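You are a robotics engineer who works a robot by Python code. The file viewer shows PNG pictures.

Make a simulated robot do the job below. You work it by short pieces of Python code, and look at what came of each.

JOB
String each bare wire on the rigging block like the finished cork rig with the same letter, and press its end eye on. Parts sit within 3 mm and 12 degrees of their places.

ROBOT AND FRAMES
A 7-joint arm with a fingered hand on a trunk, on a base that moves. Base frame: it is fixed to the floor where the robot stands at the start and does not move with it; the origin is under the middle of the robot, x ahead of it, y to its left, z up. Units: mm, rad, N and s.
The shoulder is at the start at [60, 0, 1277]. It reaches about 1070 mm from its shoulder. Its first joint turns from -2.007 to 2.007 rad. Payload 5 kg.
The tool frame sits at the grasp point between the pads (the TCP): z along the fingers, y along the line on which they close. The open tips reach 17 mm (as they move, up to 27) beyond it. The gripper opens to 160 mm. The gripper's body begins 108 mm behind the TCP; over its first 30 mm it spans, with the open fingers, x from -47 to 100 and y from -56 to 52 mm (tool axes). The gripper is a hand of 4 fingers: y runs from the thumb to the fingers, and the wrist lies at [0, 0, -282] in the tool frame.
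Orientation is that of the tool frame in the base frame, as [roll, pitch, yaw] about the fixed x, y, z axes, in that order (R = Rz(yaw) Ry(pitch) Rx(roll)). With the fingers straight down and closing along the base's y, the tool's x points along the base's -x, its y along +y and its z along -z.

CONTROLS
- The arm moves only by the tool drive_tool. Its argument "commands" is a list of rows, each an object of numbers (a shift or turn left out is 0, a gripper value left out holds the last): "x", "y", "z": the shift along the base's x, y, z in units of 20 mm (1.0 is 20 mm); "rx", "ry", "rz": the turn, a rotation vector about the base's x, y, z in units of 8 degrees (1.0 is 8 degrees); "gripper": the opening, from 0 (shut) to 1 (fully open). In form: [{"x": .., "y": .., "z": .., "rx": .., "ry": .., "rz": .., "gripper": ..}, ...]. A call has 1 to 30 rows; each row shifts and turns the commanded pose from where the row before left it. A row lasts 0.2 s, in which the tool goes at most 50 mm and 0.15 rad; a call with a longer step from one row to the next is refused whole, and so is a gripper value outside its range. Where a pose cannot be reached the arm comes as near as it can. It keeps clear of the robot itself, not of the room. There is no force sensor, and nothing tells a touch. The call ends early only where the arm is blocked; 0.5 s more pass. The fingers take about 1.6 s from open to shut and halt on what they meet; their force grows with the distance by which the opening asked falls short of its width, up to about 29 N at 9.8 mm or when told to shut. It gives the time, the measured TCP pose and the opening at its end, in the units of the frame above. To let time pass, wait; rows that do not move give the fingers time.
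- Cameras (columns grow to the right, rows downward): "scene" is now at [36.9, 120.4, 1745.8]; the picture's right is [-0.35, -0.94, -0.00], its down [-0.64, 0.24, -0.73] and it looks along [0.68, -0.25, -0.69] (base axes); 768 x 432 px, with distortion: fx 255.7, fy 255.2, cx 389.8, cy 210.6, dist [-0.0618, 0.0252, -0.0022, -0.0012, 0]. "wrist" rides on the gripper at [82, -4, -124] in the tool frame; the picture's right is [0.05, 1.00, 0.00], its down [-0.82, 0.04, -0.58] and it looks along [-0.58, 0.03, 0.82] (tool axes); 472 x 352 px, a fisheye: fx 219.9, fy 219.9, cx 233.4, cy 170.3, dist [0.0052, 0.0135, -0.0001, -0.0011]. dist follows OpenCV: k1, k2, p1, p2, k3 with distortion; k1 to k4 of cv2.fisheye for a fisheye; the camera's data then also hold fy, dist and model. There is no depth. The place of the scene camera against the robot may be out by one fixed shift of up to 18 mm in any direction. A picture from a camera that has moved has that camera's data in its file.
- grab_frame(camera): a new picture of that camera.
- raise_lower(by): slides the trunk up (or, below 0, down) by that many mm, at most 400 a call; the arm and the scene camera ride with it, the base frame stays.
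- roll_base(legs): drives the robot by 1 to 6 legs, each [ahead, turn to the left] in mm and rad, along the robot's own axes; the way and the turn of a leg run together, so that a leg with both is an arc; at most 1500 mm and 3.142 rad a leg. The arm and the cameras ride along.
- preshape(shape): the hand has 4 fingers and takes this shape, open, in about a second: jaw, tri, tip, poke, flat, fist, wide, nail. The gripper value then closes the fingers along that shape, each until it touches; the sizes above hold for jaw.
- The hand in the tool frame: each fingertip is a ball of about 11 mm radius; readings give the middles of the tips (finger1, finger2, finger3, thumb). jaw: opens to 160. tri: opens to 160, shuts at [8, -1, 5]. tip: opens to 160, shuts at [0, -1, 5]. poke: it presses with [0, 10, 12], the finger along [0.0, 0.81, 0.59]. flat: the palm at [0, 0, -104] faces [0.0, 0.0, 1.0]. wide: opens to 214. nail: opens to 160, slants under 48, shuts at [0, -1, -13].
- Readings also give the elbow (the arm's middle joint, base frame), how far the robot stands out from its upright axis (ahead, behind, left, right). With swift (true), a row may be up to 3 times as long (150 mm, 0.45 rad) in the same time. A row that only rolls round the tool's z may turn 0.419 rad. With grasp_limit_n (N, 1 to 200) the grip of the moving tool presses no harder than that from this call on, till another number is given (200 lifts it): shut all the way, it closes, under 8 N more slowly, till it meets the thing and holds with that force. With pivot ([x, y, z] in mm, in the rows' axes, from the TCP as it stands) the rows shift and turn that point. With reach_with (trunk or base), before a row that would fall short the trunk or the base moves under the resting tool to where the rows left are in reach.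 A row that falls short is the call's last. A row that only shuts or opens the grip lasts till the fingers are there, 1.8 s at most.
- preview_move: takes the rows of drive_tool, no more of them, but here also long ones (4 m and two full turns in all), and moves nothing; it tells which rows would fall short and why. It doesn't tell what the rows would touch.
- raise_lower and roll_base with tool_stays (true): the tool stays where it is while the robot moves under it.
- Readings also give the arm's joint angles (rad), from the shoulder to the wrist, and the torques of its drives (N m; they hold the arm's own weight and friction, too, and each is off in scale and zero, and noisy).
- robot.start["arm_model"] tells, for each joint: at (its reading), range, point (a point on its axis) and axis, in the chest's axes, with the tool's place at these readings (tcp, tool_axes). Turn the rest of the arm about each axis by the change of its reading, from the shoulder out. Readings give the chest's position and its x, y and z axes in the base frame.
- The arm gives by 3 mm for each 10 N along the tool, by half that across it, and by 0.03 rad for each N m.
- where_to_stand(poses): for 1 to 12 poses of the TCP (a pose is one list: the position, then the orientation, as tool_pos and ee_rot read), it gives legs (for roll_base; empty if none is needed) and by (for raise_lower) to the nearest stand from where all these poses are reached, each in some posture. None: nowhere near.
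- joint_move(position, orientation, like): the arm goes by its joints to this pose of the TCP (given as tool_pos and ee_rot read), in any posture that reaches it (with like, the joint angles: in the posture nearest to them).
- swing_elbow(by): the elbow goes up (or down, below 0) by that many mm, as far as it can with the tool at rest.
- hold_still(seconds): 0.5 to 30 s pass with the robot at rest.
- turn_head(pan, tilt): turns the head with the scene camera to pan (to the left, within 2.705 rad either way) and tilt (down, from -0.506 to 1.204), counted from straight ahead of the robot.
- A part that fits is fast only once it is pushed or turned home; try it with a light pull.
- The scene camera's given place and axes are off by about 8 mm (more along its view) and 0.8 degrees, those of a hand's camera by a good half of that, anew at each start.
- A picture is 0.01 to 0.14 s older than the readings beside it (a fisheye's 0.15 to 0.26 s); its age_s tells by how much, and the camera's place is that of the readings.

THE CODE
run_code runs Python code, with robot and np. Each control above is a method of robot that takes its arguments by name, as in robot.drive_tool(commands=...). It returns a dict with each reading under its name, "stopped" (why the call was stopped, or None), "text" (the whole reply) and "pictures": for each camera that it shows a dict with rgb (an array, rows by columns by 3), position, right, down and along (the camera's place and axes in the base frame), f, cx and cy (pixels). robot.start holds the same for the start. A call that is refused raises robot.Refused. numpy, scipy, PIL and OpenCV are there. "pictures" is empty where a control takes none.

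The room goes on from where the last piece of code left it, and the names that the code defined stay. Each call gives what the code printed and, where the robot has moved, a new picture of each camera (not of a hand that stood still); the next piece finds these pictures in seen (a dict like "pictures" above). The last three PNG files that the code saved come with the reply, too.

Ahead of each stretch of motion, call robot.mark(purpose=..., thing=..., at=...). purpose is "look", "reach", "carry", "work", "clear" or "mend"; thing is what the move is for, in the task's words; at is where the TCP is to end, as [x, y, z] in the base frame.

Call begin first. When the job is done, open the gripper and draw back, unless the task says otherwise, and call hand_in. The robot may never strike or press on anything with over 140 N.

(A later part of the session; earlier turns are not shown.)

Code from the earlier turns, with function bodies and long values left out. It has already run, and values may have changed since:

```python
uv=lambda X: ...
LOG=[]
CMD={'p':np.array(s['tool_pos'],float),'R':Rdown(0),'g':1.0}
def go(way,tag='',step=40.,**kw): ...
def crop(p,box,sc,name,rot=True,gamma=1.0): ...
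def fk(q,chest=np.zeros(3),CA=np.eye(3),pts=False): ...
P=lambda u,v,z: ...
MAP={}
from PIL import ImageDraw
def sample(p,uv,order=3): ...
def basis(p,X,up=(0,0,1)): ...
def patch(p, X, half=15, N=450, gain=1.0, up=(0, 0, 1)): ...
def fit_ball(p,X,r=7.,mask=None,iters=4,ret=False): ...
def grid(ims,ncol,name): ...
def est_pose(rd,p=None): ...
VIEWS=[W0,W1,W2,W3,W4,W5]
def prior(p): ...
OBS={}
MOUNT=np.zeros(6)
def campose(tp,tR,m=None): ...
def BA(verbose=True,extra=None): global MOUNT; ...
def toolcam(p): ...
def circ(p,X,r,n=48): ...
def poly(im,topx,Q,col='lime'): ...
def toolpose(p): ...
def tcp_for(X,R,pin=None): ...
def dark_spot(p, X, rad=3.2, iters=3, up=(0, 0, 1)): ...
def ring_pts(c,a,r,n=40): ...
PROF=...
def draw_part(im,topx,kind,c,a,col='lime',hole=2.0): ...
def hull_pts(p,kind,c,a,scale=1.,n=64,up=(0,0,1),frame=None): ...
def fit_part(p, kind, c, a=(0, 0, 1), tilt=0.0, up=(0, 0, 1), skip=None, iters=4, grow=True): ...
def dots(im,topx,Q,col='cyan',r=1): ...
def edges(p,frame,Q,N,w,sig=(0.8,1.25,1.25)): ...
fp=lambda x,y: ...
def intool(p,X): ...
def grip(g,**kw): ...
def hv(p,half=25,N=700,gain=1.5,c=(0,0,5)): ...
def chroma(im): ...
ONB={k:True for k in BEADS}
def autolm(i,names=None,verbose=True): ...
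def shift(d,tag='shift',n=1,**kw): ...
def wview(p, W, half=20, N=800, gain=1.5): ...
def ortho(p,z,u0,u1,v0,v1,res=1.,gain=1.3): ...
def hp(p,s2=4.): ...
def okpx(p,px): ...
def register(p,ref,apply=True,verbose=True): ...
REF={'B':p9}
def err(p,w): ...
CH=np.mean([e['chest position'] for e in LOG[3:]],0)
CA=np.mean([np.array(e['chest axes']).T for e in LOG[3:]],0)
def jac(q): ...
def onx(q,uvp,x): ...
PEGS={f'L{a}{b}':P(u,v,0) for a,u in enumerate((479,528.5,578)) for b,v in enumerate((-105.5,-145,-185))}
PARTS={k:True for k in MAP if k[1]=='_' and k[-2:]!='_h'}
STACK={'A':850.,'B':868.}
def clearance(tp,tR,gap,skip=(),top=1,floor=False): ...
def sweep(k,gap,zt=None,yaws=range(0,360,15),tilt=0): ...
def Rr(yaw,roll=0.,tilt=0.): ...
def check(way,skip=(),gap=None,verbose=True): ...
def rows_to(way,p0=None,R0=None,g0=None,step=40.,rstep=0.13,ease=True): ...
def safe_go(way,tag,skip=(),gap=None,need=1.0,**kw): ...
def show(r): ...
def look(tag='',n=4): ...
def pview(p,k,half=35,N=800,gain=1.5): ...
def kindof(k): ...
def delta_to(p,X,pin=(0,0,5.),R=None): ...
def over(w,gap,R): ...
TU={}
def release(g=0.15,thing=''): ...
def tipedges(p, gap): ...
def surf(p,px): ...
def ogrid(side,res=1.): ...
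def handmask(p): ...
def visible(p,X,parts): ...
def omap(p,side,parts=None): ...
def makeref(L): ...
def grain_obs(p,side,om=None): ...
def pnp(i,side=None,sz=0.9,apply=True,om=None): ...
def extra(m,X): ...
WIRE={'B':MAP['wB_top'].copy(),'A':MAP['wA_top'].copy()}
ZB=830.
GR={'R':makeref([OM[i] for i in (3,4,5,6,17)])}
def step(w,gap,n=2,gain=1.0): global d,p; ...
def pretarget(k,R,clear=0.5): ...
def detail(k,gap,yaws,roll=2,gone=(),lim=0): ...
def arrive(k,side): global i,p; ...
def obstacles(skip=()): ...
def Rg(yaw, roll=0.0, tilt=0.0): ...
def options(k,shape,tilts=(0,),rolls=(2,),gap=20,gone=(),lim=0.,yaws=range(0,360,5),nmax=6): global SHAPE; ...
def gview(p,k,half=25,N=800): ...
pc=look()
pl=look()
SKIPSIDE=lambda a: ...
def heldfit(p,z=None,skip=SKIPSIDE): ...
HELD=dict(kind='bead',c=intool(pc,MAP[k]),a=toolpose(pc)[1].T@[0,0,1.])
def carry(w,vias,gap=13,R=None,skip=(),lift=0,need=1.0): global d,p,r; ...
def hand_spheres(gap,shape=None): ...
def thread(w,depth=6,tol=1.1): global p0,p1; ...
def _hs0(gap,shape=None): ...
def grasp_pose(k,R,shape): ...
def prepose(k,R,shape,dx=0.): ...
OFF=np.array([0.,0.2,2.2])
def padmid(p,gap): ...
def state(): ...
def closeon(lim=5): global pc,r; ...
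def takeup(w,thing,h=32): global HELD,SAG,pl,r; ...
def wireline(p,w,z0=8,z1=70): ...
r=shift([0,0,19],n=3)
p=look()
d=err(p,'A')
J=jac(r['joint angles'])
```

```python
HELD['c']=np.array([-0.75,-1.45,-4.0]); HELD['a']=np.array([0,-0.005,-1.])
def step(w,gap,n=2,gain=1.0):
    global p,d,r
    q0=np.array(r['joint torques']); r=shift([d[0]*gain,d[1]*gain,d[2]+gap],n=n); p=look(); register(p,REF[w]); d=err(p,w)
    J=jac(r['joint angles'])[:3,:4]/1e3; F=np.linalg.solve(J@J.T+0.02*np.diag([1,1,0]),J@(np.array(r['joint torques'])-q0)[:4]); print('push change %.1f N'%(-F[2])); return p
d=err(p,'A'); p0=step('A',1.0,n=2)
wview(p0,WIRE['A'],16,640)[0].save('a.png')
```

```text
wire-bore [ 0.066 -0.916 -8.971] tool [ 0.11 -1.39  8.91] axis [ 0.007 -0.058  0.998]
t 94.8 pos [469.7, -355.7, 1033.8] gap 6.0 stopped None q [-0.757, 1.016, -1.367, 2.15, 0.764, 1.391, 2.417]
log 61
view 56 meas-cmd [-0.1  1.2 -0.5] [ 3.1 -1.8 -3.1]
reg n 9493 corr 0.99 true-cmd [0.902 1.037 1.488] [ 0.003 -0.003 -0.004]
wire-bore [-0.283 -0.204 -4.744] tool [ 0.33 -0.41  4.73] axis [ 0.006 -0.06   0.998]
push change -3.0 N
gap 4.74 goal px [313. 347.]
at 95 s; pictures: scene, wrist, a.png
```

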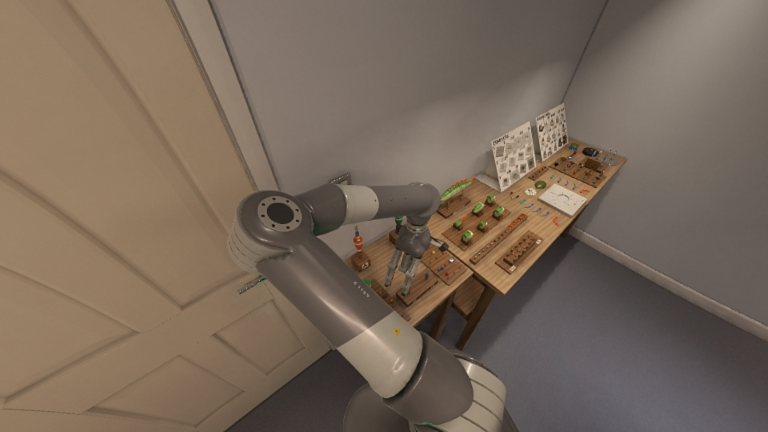

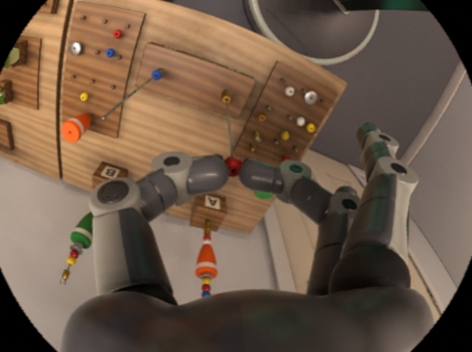

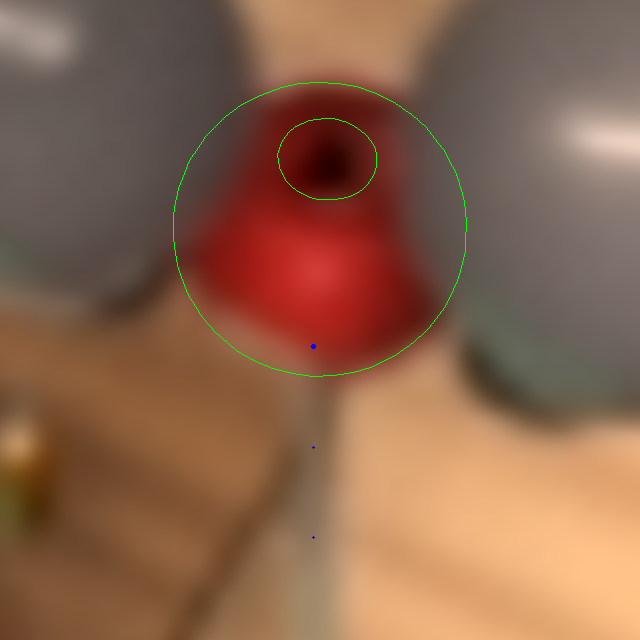

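```python
p0=step('A',0.7,n=2)
if np.hypot(d[0],d[1])<0.8: p1=step('A',-3.5,n=2)
grid([wview(pp,WIRE['A'],16,500)[0] for pp in (p0,p)],2,'a.png')
```

```text
t 95.4 pos [470.1, -355.8, 1029.2] gap 6.0 stopped None q [-0.754, 1.023, -1.358, 2.15, 0.775, 1.386, 2.414]
log 62
view 57 meas-cmd [ 1.1  1.9 -0.7] [ 3.1 -1.4 -2.5]
reg n 9433 corr 0.98 true-cmd [0.792 0.811 2.708] [ 0.002 -0.003 -0.004]
wire-bore [ 0.111  0.228 -1.921] tool [-0.14  0.1   1.93] axis [ 0.006 -0.058  0.998]
push change -0.8 N
t 96.0 pos [470.5, -354.6, 1025.4] gap 6.0 stopped None q [-0.75, 1.03, -1.349, 2.152, 0.789, 1.381, 2.412]
log 63
view 58 meas-cmd [0.9 2.6 0.6] [ 3.1 -1.5 -2.5]
reg n 9333 corr 0.98 true-cmd [0.995 1.163 2.788] [ 0.002 -0.002 -0.004]
wire-bore [-0.202 -0.351  3.42 ] tool [ 0.25 -0.13 -3.43] axis [ 0.007 -0.058  0.998]
push change -1.0 N
gap 1.92 goal px [245. 247.]
gap -3.42 goal px [245. 201.]
at 96 s; pictures: scene, wrist, a.png
```

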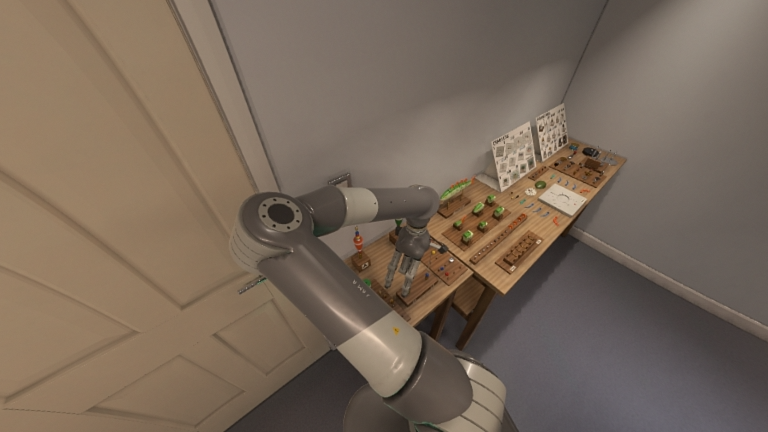

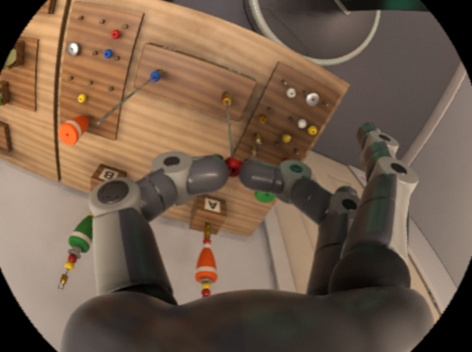

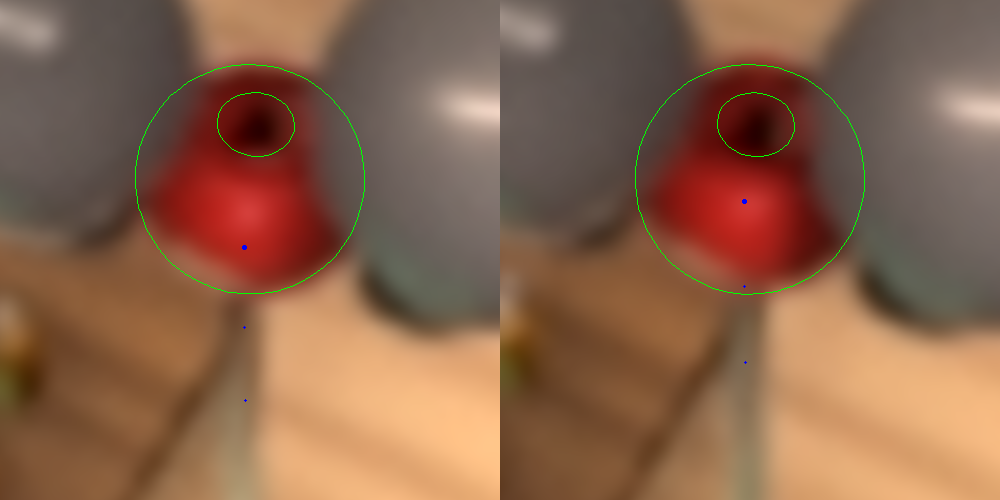

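```python
p1=step('A',-18.5,n=3,gain=1.5); hv(p,20,400,c=(0,0,-6))[1].save('a.png')
for kk in ['L_white']: print(kk,options(kk,'nail',tilts=(-8,0,8),rolls=(3,),lim=0,gap=20,yaws=list(range(75,105,3))+list(range(255,285,3)),nmax=12))
```

```text
t 97.0 pos [470.5, -356.4, 1010.8] gap 5.9 stopped None q [-0.735, 1.052, -1.319, 2.154, 0.831, 1.363, 2.402]
log 64
view 59 meas-cmd [1.5 2.2 0.9] [ 2.4 -2.2 -3.9]
reg n 9023 corr 0.98 true-cmd [1.656 1.183 3.188] [ 0.002 -0.002 -0.004]
wire-bore [-0.56   0.154 18.102] tool [  0.48   1.23 -18.06] axis [ 0.007 -0.059  0.998]
push change 2.8 N
L_white [(5.6, 93, -8, 3, 'L02/finger'), (4.7, 90, -8, 3, 'L12/thumb'), (4.1, 96, -8, 3, 'L11/thumb'), (3.3, 90, 0, 3, 'L12/thumb'), (2.8, 87, -8, 3, 'L12/thumb'), (2.1, 99, -8, 3, 'L11/thumb'), (2.1, 93, 0, 3, 'wireA/cam'), (1.7, 90, 8, 3, 'L12/thumb'), (1.5, 87, 0, 3, 'L12/thumb'), (1.1, 93, 8, 3, 'wireA/cam'), (1.0, 84, -8, 3, 'L12/thumb'), (0.3, 102, -8, 3, 'L11/thumb')]
at 97 s; pictures: scene, wrist, a.png
```

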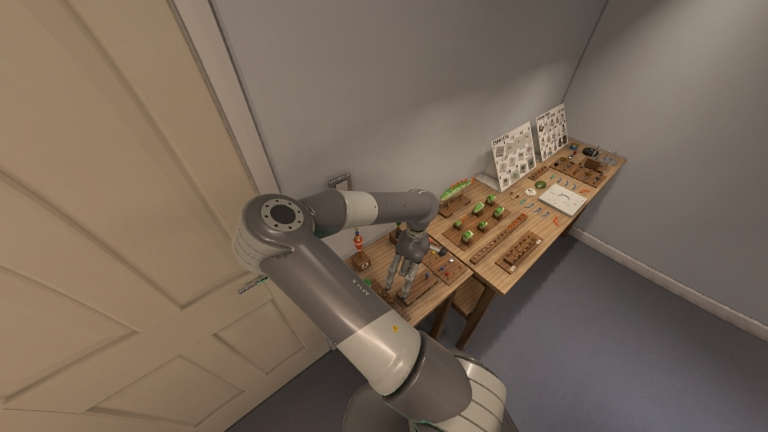

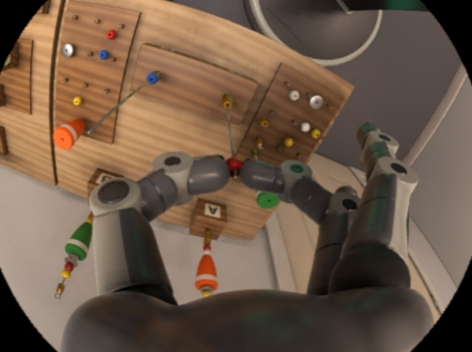

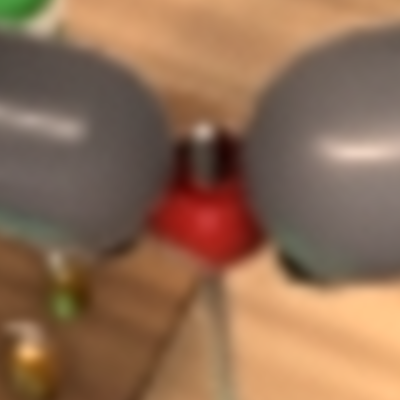

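```python
release(0.14,'red bead on wire A'); STACK['A']=893; SAG=False
def grasp_pose(k,R,shape):
    X=MAP[k]
    if shape=='nail':
        c=np.array([0,-0.8,-10.]); low=min((R@[0,12,0.8])[2],(R@[0,-14,0.])[2])
    else:
        c=np.array([0,0,4.6]); low=min([(R@[0,17,5.5])[2]-11,(R@[0,-19,3.7])[2]-13]+[(R@[x,y,19.2])[2] for x in(-3.5,3.5) for y in(15,-26)])
    tp=X-R@c; tp[2]=ZB-low; return tp
k='L_white'; R=Rg(90,1,0); tp,pin=prepose(k,R,'nail',-0.3); print(pin,tp,clearance(tp,R,20,skip=[k],top=4))
robot.mark(purpose='reach',thing='white bead for wire A',at=list(tp))
c0=CMD['p'].copy(); t=tp-OFF
way=[(c0+CMD['R']@[32,0,0],None,0.14,32),(P(468,-215,985),Rg(45,2),0.14),(t+P(-14,0,90),R,0.13),(t+P(-2,0,50),R,0.125,40),(t+[0,0,24],R,0.125,15)]
r=safe_go(way,'pre '+k,skip=[k]); p=look(); i=len(VIEWS)-1; autolm(i); pnp(i)
crop(p,(90,40,400,300),4.5,'a.png',gamma=.75)
```

```text
t 98.2 pos [469.6, -354.8, 1010.9] gap 21.4 stopped None q [-0.733, 1.052, -1.319, 2.154, 0.831, 1.361, 2.4]
[0.3, 21.2, -11.0] [-0.2, -23.4, -14.3]
[-0.3   -0.881 -5.367] [ 447.417 -258.949  830.59 ] [(3.2, 'L12', 'thumb'), (5.6, 'L12', 'thumb'), (8.1, 'L02', 'finger'), (8.3, 'L_brass', 'thumb')]
clear [(9.8, 'wireA', 'finger'), (0.5, 'wireA', 'thumb'), (-3.7, 'wireA', 'thumb'), (12.0, 'wireA', 'cam'), (10.1, 'wireA', 'cam')]
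Traceback (most recent call last):
  File "code93", line 14, in <module>
    r=safe_go(way,'pre '+k,skip=[k]); p=look(); i=len(VIEWS)-1; autolm(i); pnp(i)
  File "code42", line 28, in safe_go
    c=check(way,skip,gap); assert c>=need,('too close',c)
                                  ^^^^^^^
AssertionError: ('too close', -3.7)
at 98 s; pictures: scene, wrist
```

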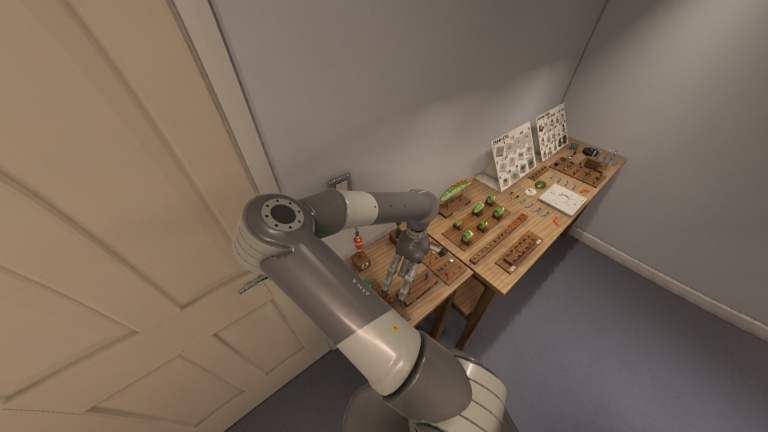

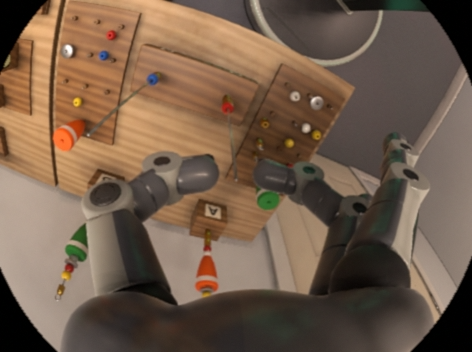

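```python
way=[(c0+[0,0,36],None,0.14,20),(P(495,-195,1048),Rg(55,2),0.14),(t+P(-8,8,160),R,0.13),(t+P(-2,2,50),R,0.125,40),(t+[0,0,24],R,0.125,15)]
r=safe_go(way,'pre '+k,skip=[k]); p=look(); i=len(VIEWS)-1; autolm(i); pnp(i)
crop(p,(90,40,400,300),4.5,'a.png',gamma=.75)
```

```text
clear [(9.8, 'wireA', 'finger'), (18.3, 'wireA', 'thumb'), (43.9, 'wireA', 'thumb'), (12.5, 'wireA', 'cam'), (10.1, 'wireA', 'cam')]
t 102.1 pos [447.5, -257.6, 851.1] gap 20.8 stopped None q [-0.668, 1.038, -0.785, 2.337, 1.436, 0.761, 1.161]
log 66
view 60 meas-cmd [-0.   1.9 -0.7] [ 0.6 -0.1 -0.9]
60 [('L_yel_peg', array([0.6, 1.1])), ('L_white', array([0.4, 1.1]))]
60 pnp n 2 0 true-cmd [0.25 0.26 1.2 ] sdz 0.68 rms 0.11 None
at 102 s; pictures: scene, wrist, a.png
```

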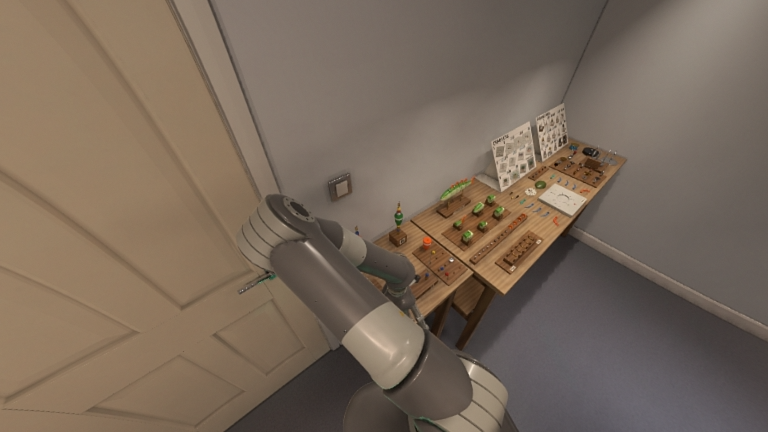

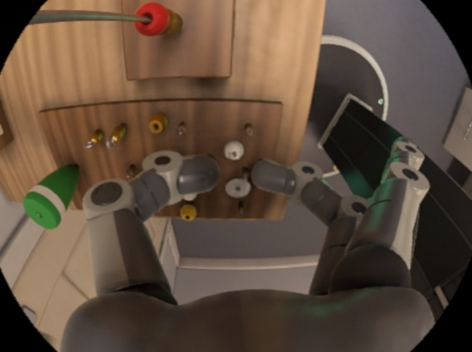

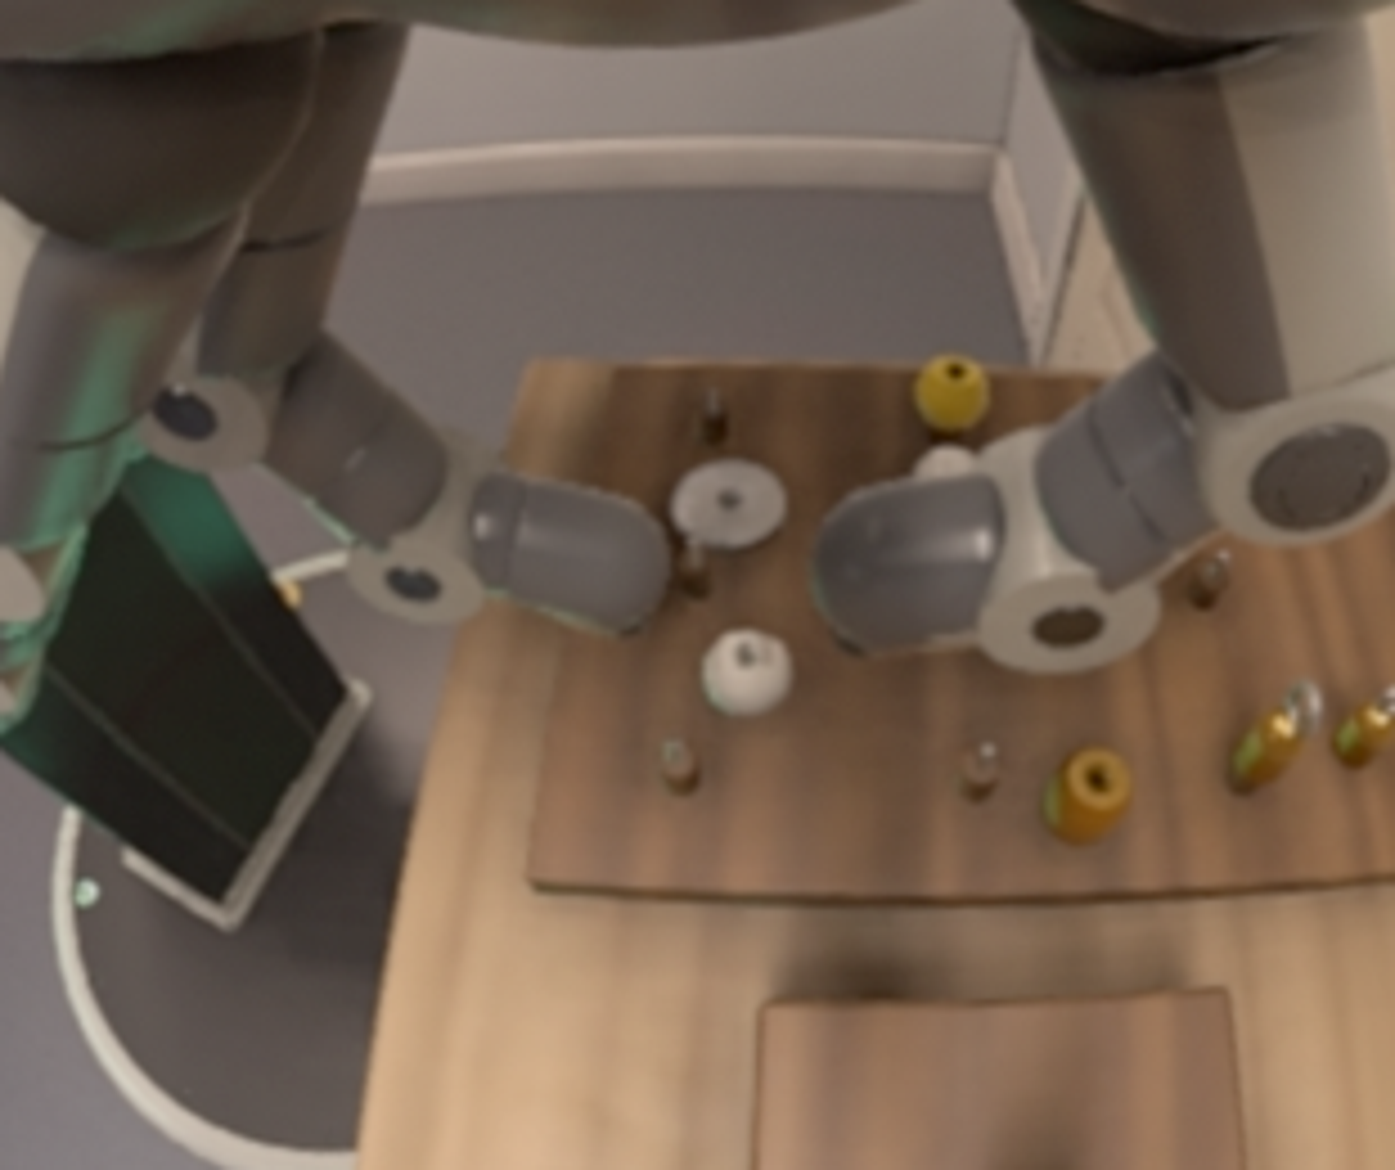

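```python
def clickgrid(items,name='a.png',half=12,N=240,ncol=7,gain=1.6):
    global TU
    ims=[];TU={}
    for j,(i,kk) in enumerate(items):
        im,topx,touv=patch(VIEWS[i],MAP[kk],half,N,gain); TU[j]=(i,kk,touv); dr=ImageDraw.Draw(im); dr.text((2,2),f'{j} v{i} {kk}'); c=N//2
        for a in (0,N-15): dr.line([(c,a),(c,a+15)],fill='red'); dr.line([(a,c),(a+15,c)],fill='red')
        if kk in ONB or kk=='L_brass': draw_part(im,topx,kindof(kk),MAP[kk],[0,0,1])
        elif kk[1]=='p': poly(im,topx,ring_pts(np.r_[MAP[kk][:2],838],[0,0,1],3),'cyan'); dots(im,topx,[np.r_[MAP[kk][:2],830],np.r_[MAP[kk][:2],844]],'cyan')
        ims.append(im)
    grid(ims,ncol,name)
print({kk:MAP[kk][2].round(1) for kk in MAP if kk[1]=='p'})
clickgrid([(60,x) for x in ['Lp2','Lp4','Lp5','Lp6','Lp7','LbFR','L_cork','L_disc','L_brass','L_white','L_yel_peg','L_eye1','L_eye2']]+[(2,x) for x in ['L_white']])
```

```text
{'Lp1': np.float64(831.9), 'Lp2': np.float64(831.9), 'Lp3': np.float64(830.5), 'Lp4': np.float64(830.6), 'Lp5': np.float64(831.1), 'Lp6': np.float64(831.2), 'Lp7': np.float64(830.2), 'Lp3top': np.float64(843.1), 'Rp1': np.float64(832.6), 'Rp2': np.float64(831.9), 'Rp3': np.float64(832.6), 'Rp4': np.float64(831.7), 'Rp5': np.float64(831.1), 'Rp6': np.float64(832.7)}
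at 102 s; pictures: a.png
```

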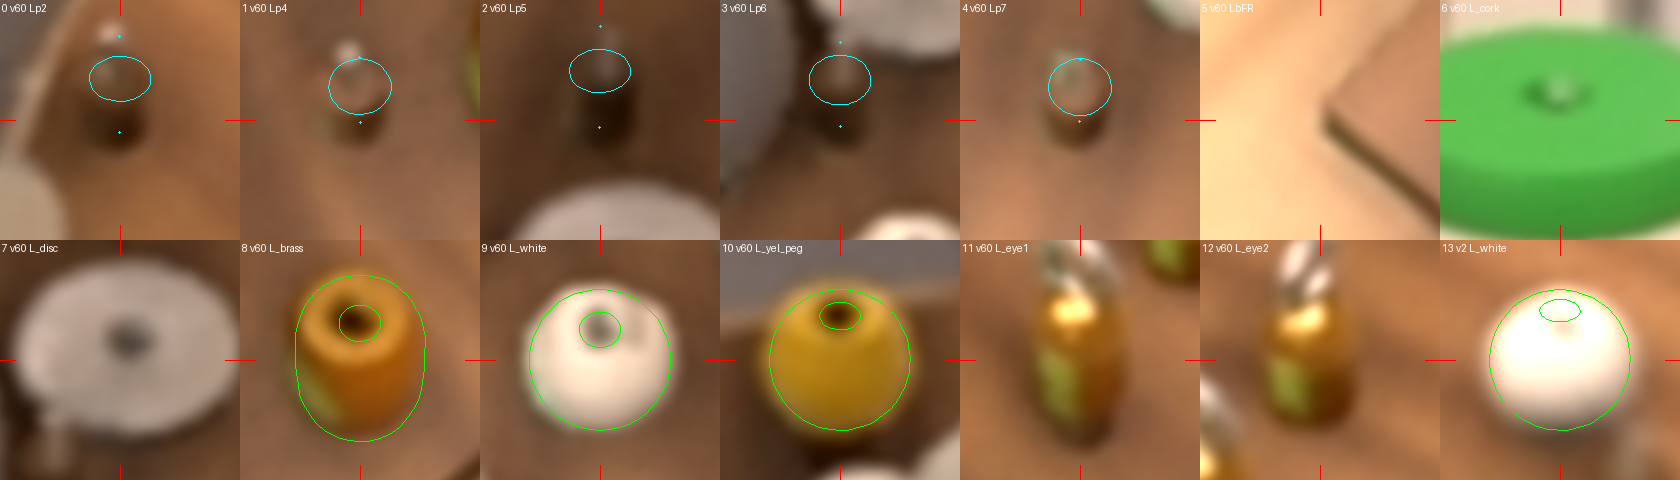

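```python
for j,c in {0:(113,120),1:(114,118),2:(124,123),3:(118,122),4:(116,117),5:(130,110),6:(118,95),7:(127,108),8:(116,114),9:(121,118),10:(120,119),11:(120,108),12:(111,122)}.items():
    i_,kk,touv=TU[j]; OBS[i_,kk]=(touv(*c),0.5 if kk[1]=='p' or 'eye' in kk else .3)
keepv={0,1,2,3,4,5,6,8,9,16,17,18,19,60}
OBS_ALL=dict(OBS); OBS={kk:v for kk,v in OBS.items() if kk[0] in keepv}
old=dict(MAP); om=MOUNT.copy(); saved={i:{x:VIEWS[i][x] for x in('position','right','down','along')} for i in keepv}
names=BA(extra=extra,verbose=False)
print([(kk,(MAP[kk]-old[kk]).round(1)) for kk in names if np.linalg.norm(MAP[kk]-old[kk])>.5]); print(MAP['wA_top']-WIRE['A'],MAP['wB_top']-WIRE['B'],toolpose(p)[0]-p['cmd'][0])
new={kk:MAP[kk] for kk in names if kk[0]=='L'}; posp={x:p[x] for x in('position','right','down','along')}
# keep the right side, wires and mounting as they were; take the left board only
MAP.update(old); MAP.update(new); MOUNT=om
for i in keepv-{60}: VIEWS[i].update(saved[i])
for kk,n in {'Lp1':'L20','Lp2':'L21','Lp3':'L11','Lp4':'L12','Lp5':'L00','Lp6':'L01','Lp7':'L02','L_yel_peg':'L10','L_eye1':'L22'}.items(): PEGS[n]=MAP[kk]*[1,1,0]
pnp(60); print({kk:uv(MAP[kk]).round(1) for kk in new if kk[1]=='_'})
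GR['L']=makeref([omap(p,'L')])
MAP[k][2]=835.9; d=delta_to(p,MAP[k],pin)
r=shift(d+[0,0,0.8],n=3); arrive(k,'L'); mid=padmid(p,21); d=delta_to(p,MAP[k],pin); state()
gview(p,k,30,600)[0].save('a.png')
```

```text
mount [ 3.07  -2.093 -6.978 -0.004  0.004 -0.01 ] sd [0.432 0.434 0.528 0.001 0.001 0.002] cost 184.6825911848217 n 346
[('R_blue_b', array([-1.3,  0.7,  0.2])), ('R_red_b', array([-1.1,  0.3, -0.2])), ('L_red', array([0.2, 0.4, 0.2])), ('L_white_side', array([0. , 0.4, 0.3])), ('L_cork', array([0.8, 0.5, 1.7])), ('L_disc', array([0.5, 1.3, 0.1])), ('L_brass', array([-0.2,  0.5,  0.4])), ('L_eye1', array([ 1.1,  0.7, -0.2])), ('L_eye2', array([-1.6,  0.2,  1. ])), ('Lp1', array([0.1, 0.4, 0.3])), ('Lp2', array([-1.2, -0.1,  0.9])), ('Lp4', array([-0.8,  0.1,  0.8])), ('Lp6', array([-0.4, -0.3,  0.3])), ('Lp7', array([-0.6,  0. ,  0.7])), ('LbFL', array([0. , 0.6, 0. ])), ('LbFR', array([0. , 1.3, 0. ])), ('eyeA', array([0.1, 0.1, 0.5]))]
[-0.084  0.151  0.344] [-0.151  0.029  0.296] [0.134 0.371 0.85 ]
60 pnp n 13 0 true-cmd [0.04 0.21 1.16] sdz 0.31 rms 0.14 None
{'L_red': array([ 602.4, -111.1,  835.5]), 'L_yel_side': array([ 561. , -137.5,  836.8]), 'L_yel_peg': array([ 527.3, -105.8,  843.6]), 'L_white_side': array([ 526.3, -126. ,  836.6]), 'L_white': array([ 489.1, -169.2,  836. ]), 'L_cork': array([ 644.3, -141.7,  896.4]), 'L_disc': array([ 482.4, -129.2,  832.4]), 'L_brass': array([ 546.3, -191.6,  837.9]), 'L_eye1': array([ 578.3, -185. ,  844.5]), 'L_eye2': array([ 603.9, -179. ,  836.5])}
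part in tool [-0.51 -1.13 17.63] move [ -0.13   0.26 -23.  ]
t 103.0 pos [447.8, -257.3, 831.1] gap 20.8 stopped None q [-0.649, 1.094, -0.747, 2.311, 1.511, 0.759, 1.119]
log 67
view 61 meas-cmd [0.5 1.9 0. ] [-0.7  0.2 -1. ]
61 pnp n 3 37 true-cmd [0.94 0.1  2.26] sdz 0.27 rms 0.28 0.26
fit [ 489.1 -169.3  835.9] shift [-0.1 -0.1  0. ] g 0.45 q 0.20 n 64
pads [ 10.07 -10.01] mid 0.03
part in tool [-0.1   0.07 -3.45] move [-1.   -0.03 -1.9 ]
tcp [ 448.2 -258.8  832.5] tq [-25.59, -6.87, -1.07, 0.35] tips [0.1, 21.1, -11.3] [0.1, -22.6, -14.2]
centre px [299. 313.]
at 103 s; pictures: scene, wrist, a.png
```

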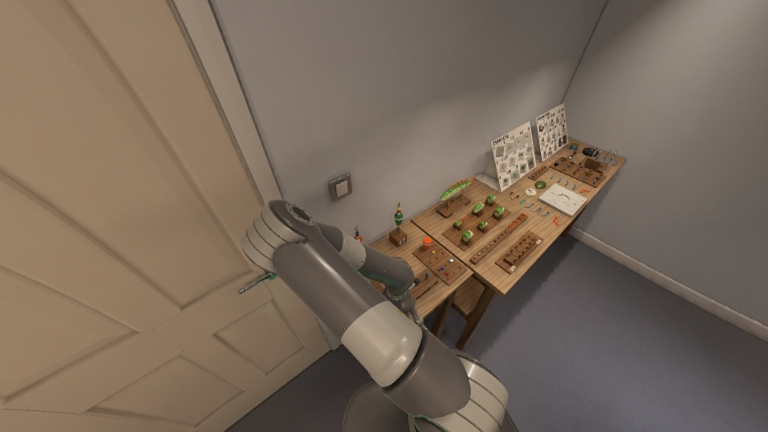

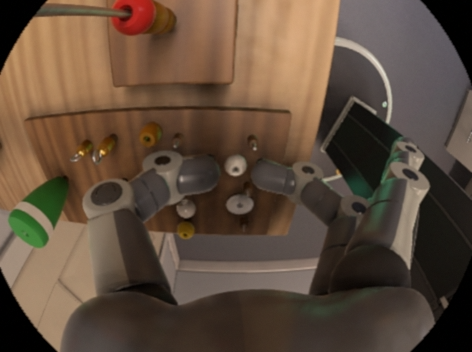

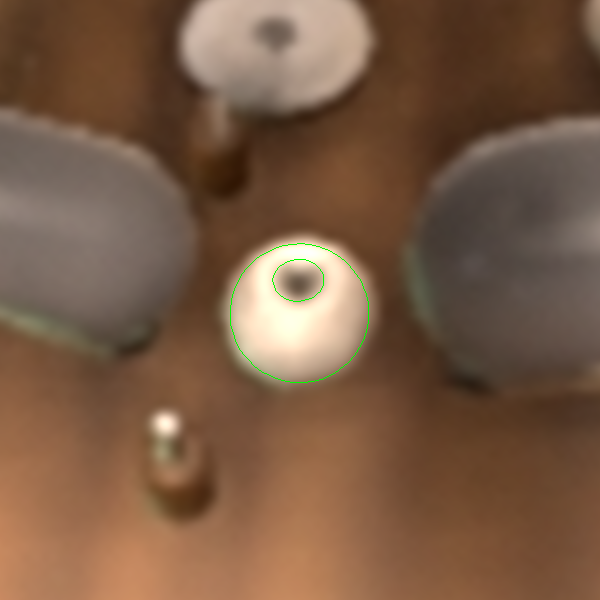

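```python
r=shift([d[0]*.7,d[1],-1.7],n=1); arrive(k,'L'); d=delta_to(p,MAP[k],pin); state(); ppre=p
if np.hypot(d[0],d[1])<1.2 and d[2]>-1.2:
    closeon(); grid([gview(ppre,k,22,500)[0],gview(pc,k,22,500)[0]],2,'a.png')
```

```text
t 103.5 pos [446.3, -256.7, 828.4] gap 20.8 stopped None q [-0.648, 1.1, -0.744, 2.311, 1.524, 0.759, 1.11]
log 68
view 62 meas-cmd [ 0.1  2.  -0.4] [-2.3 -0.1 -2.5]
62 pnp n 3 29 true-cmd [ 1.48 -0.24  2.82] sdz 0.28 rms 0.31 0.34
fit [ 489.  -169.4  835.9] shift [-0.1 -0.   0. ] g 0.50 q 0.21 n 64
part in tool [-0.45  0.08 -4.59] move [-0.93  0.32 -0.76]
tcp [ 448.1 -259.2  831.3] tq [-25.97, -6.68, -0.28, 0.37] tips [0.1, 21.1, -11.3] [0.1, -22.6, -14.2]
t 104.8 pos [446.3, -256.6, 828.7] gap 8.8 stopped None q [-0.648, 1.098, -0.744, 2.313, 1.524, 0.759, 1.11]
[0.6, 13.1, -12.6] [0.3, -17.6, -14.7]
view 63 meas-cmd [-0.   2.2 -0. ] [-2.1 -0.3 -2. ]
63 pnp n 0 37 true-cmd [0.98 1.02 2.03] sdz 0.30 rms None 0.33
tcp [ 447.6 -257.9  830.5] [-26.35, -6.91, -0.56, 0.13]
centre px [250. 255.]
centre px [256. 261.]
at 105 s; pictures: scene, wrist, a.png
```

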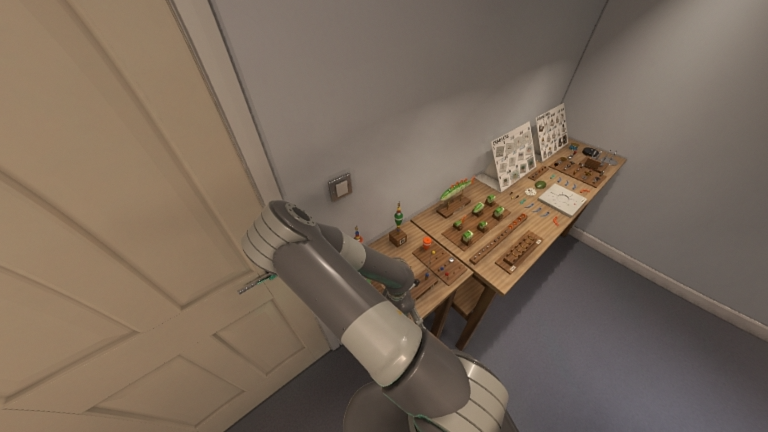

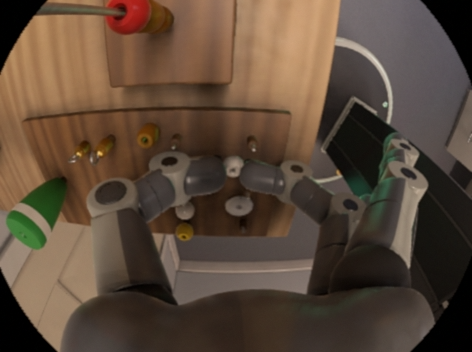

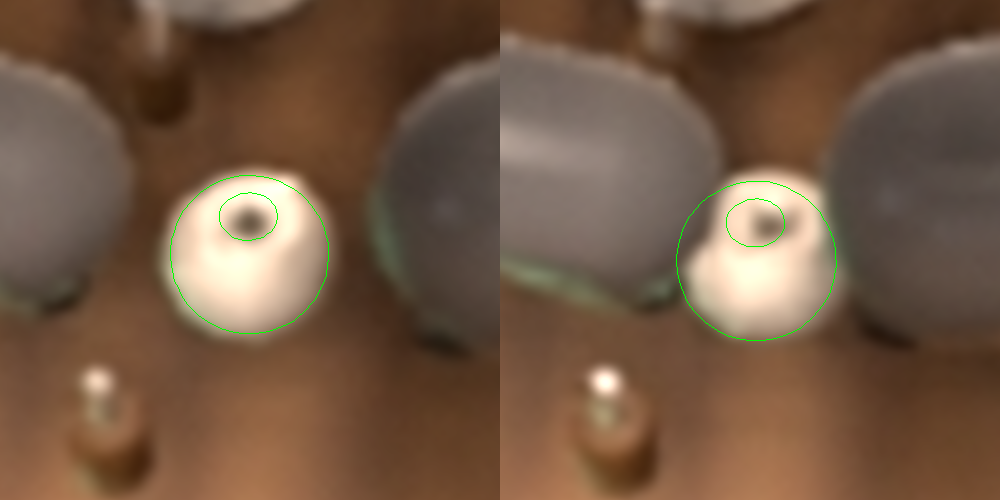

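```python
def takeup(w,thing,h=32,zfix=-3.4):
    global r,pl,HELD,SAG
    SAG=True; PARTS[k]=False; ONB[k]=False
    robot.mark(purpose='carry',thing=thing,at=list(WIRE[w]+[0,0,15]))
    HELD=dict(kind=kindof(k),c=intool(pc,MAP[k]),a=toolpose(pc)[1].T@[0,0,1.]); print(HELD)
    r=go([(CMD['p']+[0,0,h],None,0,8)],'lift'); pl=look()
    if HELD['kind']=='bead' and zfix is not None:
        HELD['c']=np.array([HELD['c'][0],-1.35,zfix]); c=heldfit(pl); HELD['c'][0]=c[0]
takeup('A','white bead onto wire A')
if r['finger_gap']>4.5:
    R=Rg(20,1)
    carry('A',[(CMD['p']+P(-5,6,110),None,0,42),(P(490,-175,1055),Rg(62,1),0,42)],R=R)
    heldfit(p); im,corr=wview(p,WIRE['A'],16,640,gain=1.2); im.save('a.png')
```

```text
{'kind': 'bead', 'c': array([ 0.71 , -0.628, -5.39 ]), 'a': array([ 0.003,  0.016, -1.   ])}
t 106.0 pos [448.1, -258.2, 862.0] gap 6.9 stopped None q [-0.675, 1.012, -0.798, 2.347, 1.41, 0.754, 1.18]
log 70
view 64 meas-cmd [0.5 1.5 0.8] [-1.7 -2.  -0.9]
held fit [ 0.99 -1.32 -3.4 ] g 0.39 q 0.12 n 34
clear [(10.9, 'wireA', 'cam'), (62.5, 'wireA', 'cam'), (28.1, 'wireA', 'thumb'), (19.5, 'wireA', 'thumb')]
t 109.5 pos [472.2, -355.6, 1042.0] gap 6.8 stopped None q [-0.801, 1.0, -1.391, 2.173, 0.78, 1.344, 2.445]
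log 71
view 65 meas-cmd [0.2 1.2 0.4] [-4.5 -3.1 -0.9]
reg n 9723 corr 0.99 true-cmd [ 1.33  -0.197  0.994] [-0.005 -0.002 -0.002]
wire-bore [ -1.334   0.408 -11.8  ] tool [ 1.26  0.48 11.8 ] axis [-0.005  0.003  1.   ]
held fit [ 1.3  -1.53 -3.4 ] g 0.18 q 0.12 n 29
gap 11.8 goal px [320. 417.]
at 109 s; pictures: scene, wrist, a.png
```

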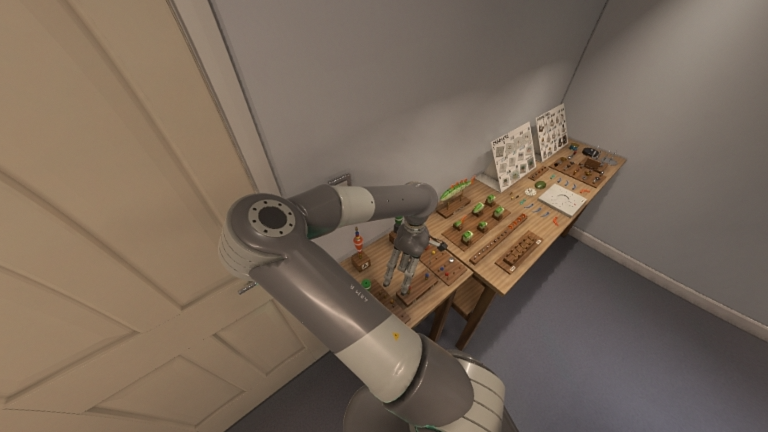

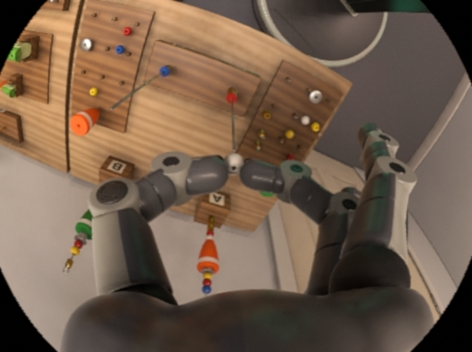

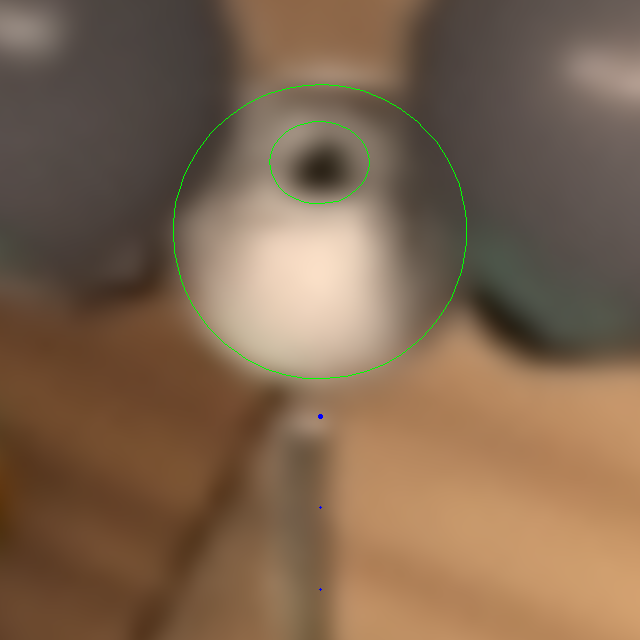

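```python
WIRE['A']=WIRE['A']+[0.4,0.1,0]
PUSH=0
def step(w,gap,n=2,gain=1.0):
    global p,d,r,PUSH
    q0=np.array(LOG[-1]['joint torques']); r=shift([d[0]*gain,d[1]*gain,d[2]+gap],n=n); p=look(); register(p,REF[w],verbose=False); d=err(p,w)
    J=jac(r['joint angles'])[:3,:4]/1e3; F=np.linalg.solve(J@J.T+0.02*np.diag([1,1,0]),J@(np.array(r['joint torques'])-q0)[:4]); PUSH=-F[2]; print('push change %.1f N'%PUSH); return p
def err(p,w):
    tp,tR=toolpose(p); b=tp+tR@(HELD['c']-HELD['a']*PROF[HELD['kind']][-1][0]); d=WIRE[w]-b
    print('wire-bore',d.round(2),'tool',(tR.T@d).round(2)); return d
def show(r): print('t',r['time'],'gap',r['finger_gap'],'stopped',r['stopped'],end=' ')
def thread(w,depth=3.5,tol=0.7):
    global p0,p1
    p0=step(w,3.0)
    for it in range(3):
        if np.hypot(d[0],d[1])<=tol and d[2]>-3.6: break
        p0=step(w,min(1.6,-d[2]) if d[2]<-1.0 else 1.2,n=1)
    if np.hypot(d[0],d[1])<=tol+.15:
        p1=step(w,-depth,n=3); grid([wview(pp,WIRE[w],16,440,gain=1.3)[0] for pp in (p0,p1)],2,'a.png')
    else: wview(p0,WIRE[w],16,500)[0].save('a.png')
d=err(p,'A'); thread('A')
```

```text
wire-bore [ -0.93   0.51 -11.8 ] tool [ 0.85  0.51 11.81]
t 110.3 gap 6.8 stopped None log 72
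view 66 meas-cmd [0.4 2.  0.3] [-4.2 -4.1 -1.4]
wire-bore [ 1.08 -0.25 -3.17] tool [-1.01 -0.47  3.17]
push change 2.3 N
t 110.8 gap 5.7 stopped None log 73
view 67 meas-cmd [ 0.5  0.7 -0.6] [ 2.1  3.3 -0.9]
wire-bore [ 0.3  -0.5  -1.37] tool [-0.21 -0.56  1.37]
push change -1.2 N
t 111.7 gap 5.7 stopped None log 74
view 68 meas-cmd [ 0.4  2.2 -0.7] [ 1.9  2.9 -0.4]
wire-bore [-0.57 -0.23  3.41] tool [ 0.61 -0.07 -3.41]
push change -1.4 N
gap 1.37 goal px [220. 214.]
gap -3.41 goal px [220. 179.]
at 112 s; pictures: scene, wrist, a.png
```

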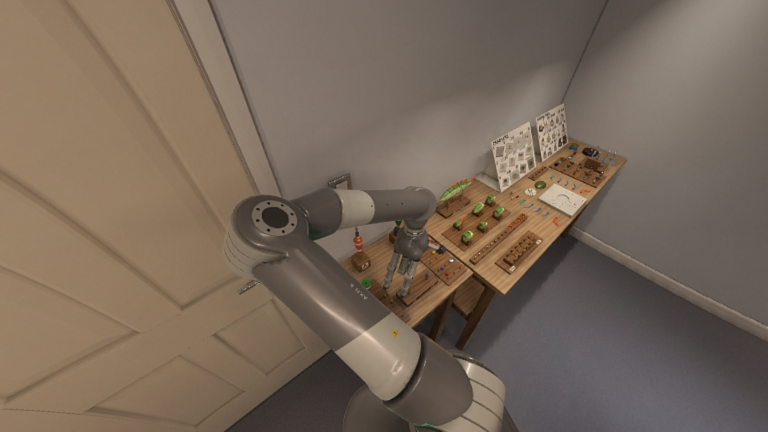

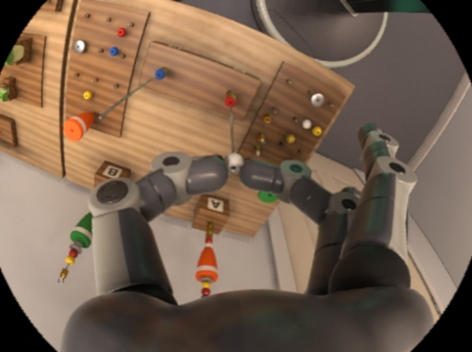

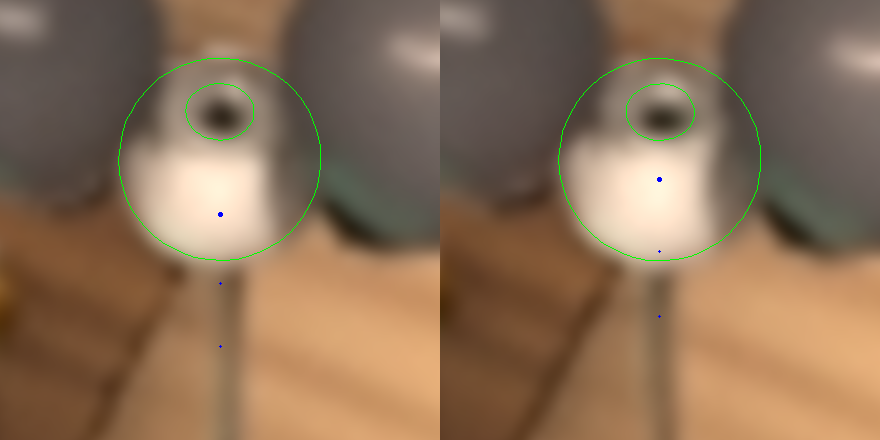

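```python
p1=step('A',-18.5,n=3); hv(p,20,400,c=(0,0,-6),gain=1.2)[1].save('a.png')
im,topx,touv=patch(VIEWS[61],P(535,-215,840),55,700,1.5)
poly(im,topx,[P(496,-260,846),P(496,-227,846),P(567.5,-227,846),P(567.5,-260,846)]); draw_part(im,topx,'brass',MAP['L_brass'],[0,0,1]); im.save('b.png')
SAG=False
print(options('L_brass','tip',tilts=(-10,0,10),rolls=(-2,0,2),lim=-1,gap=17.5,yaws=range(10,36,3),nmax=12))
```

```text
t 112.6 gap 5.7 stopped None log 75
view 69 meas-cmd [0.7 1.7 0.2] [ 2.4  3.6 -0.5]
wire-bore [-0.27 -0.09 16.6 ] tool [  0.31   0.28 -16.6 ]
push change -1.8 N
[(2.5, 22, -10, -2, 'block/thumb'), (2.2, 25, 10, -2, 'L12/finger'), (2.1, 25, 0, -2, 'L12/finger'), (2.1, 22, 0, -2, 'block/thumb'), (2.1, 19, -10, -2, 'block/thumb'), (2.0, 25, 0, 0, 'block/thumb'), (2.0, 25, -10, 2, 'L12/finger'), (2.0, 25, -10, 0, 'L12/finger'), (2.0, 22, -10, 0, 'block/thumb'), (1.9, 25, -10, -2, 'L12/finger'), (1.9, 22, 10, -2, 'block/thumb'), (1.9, 22, -10, 2, 'block/thumb')]
at 113 s; pictures: scene, wrist, a.png, b.png
```

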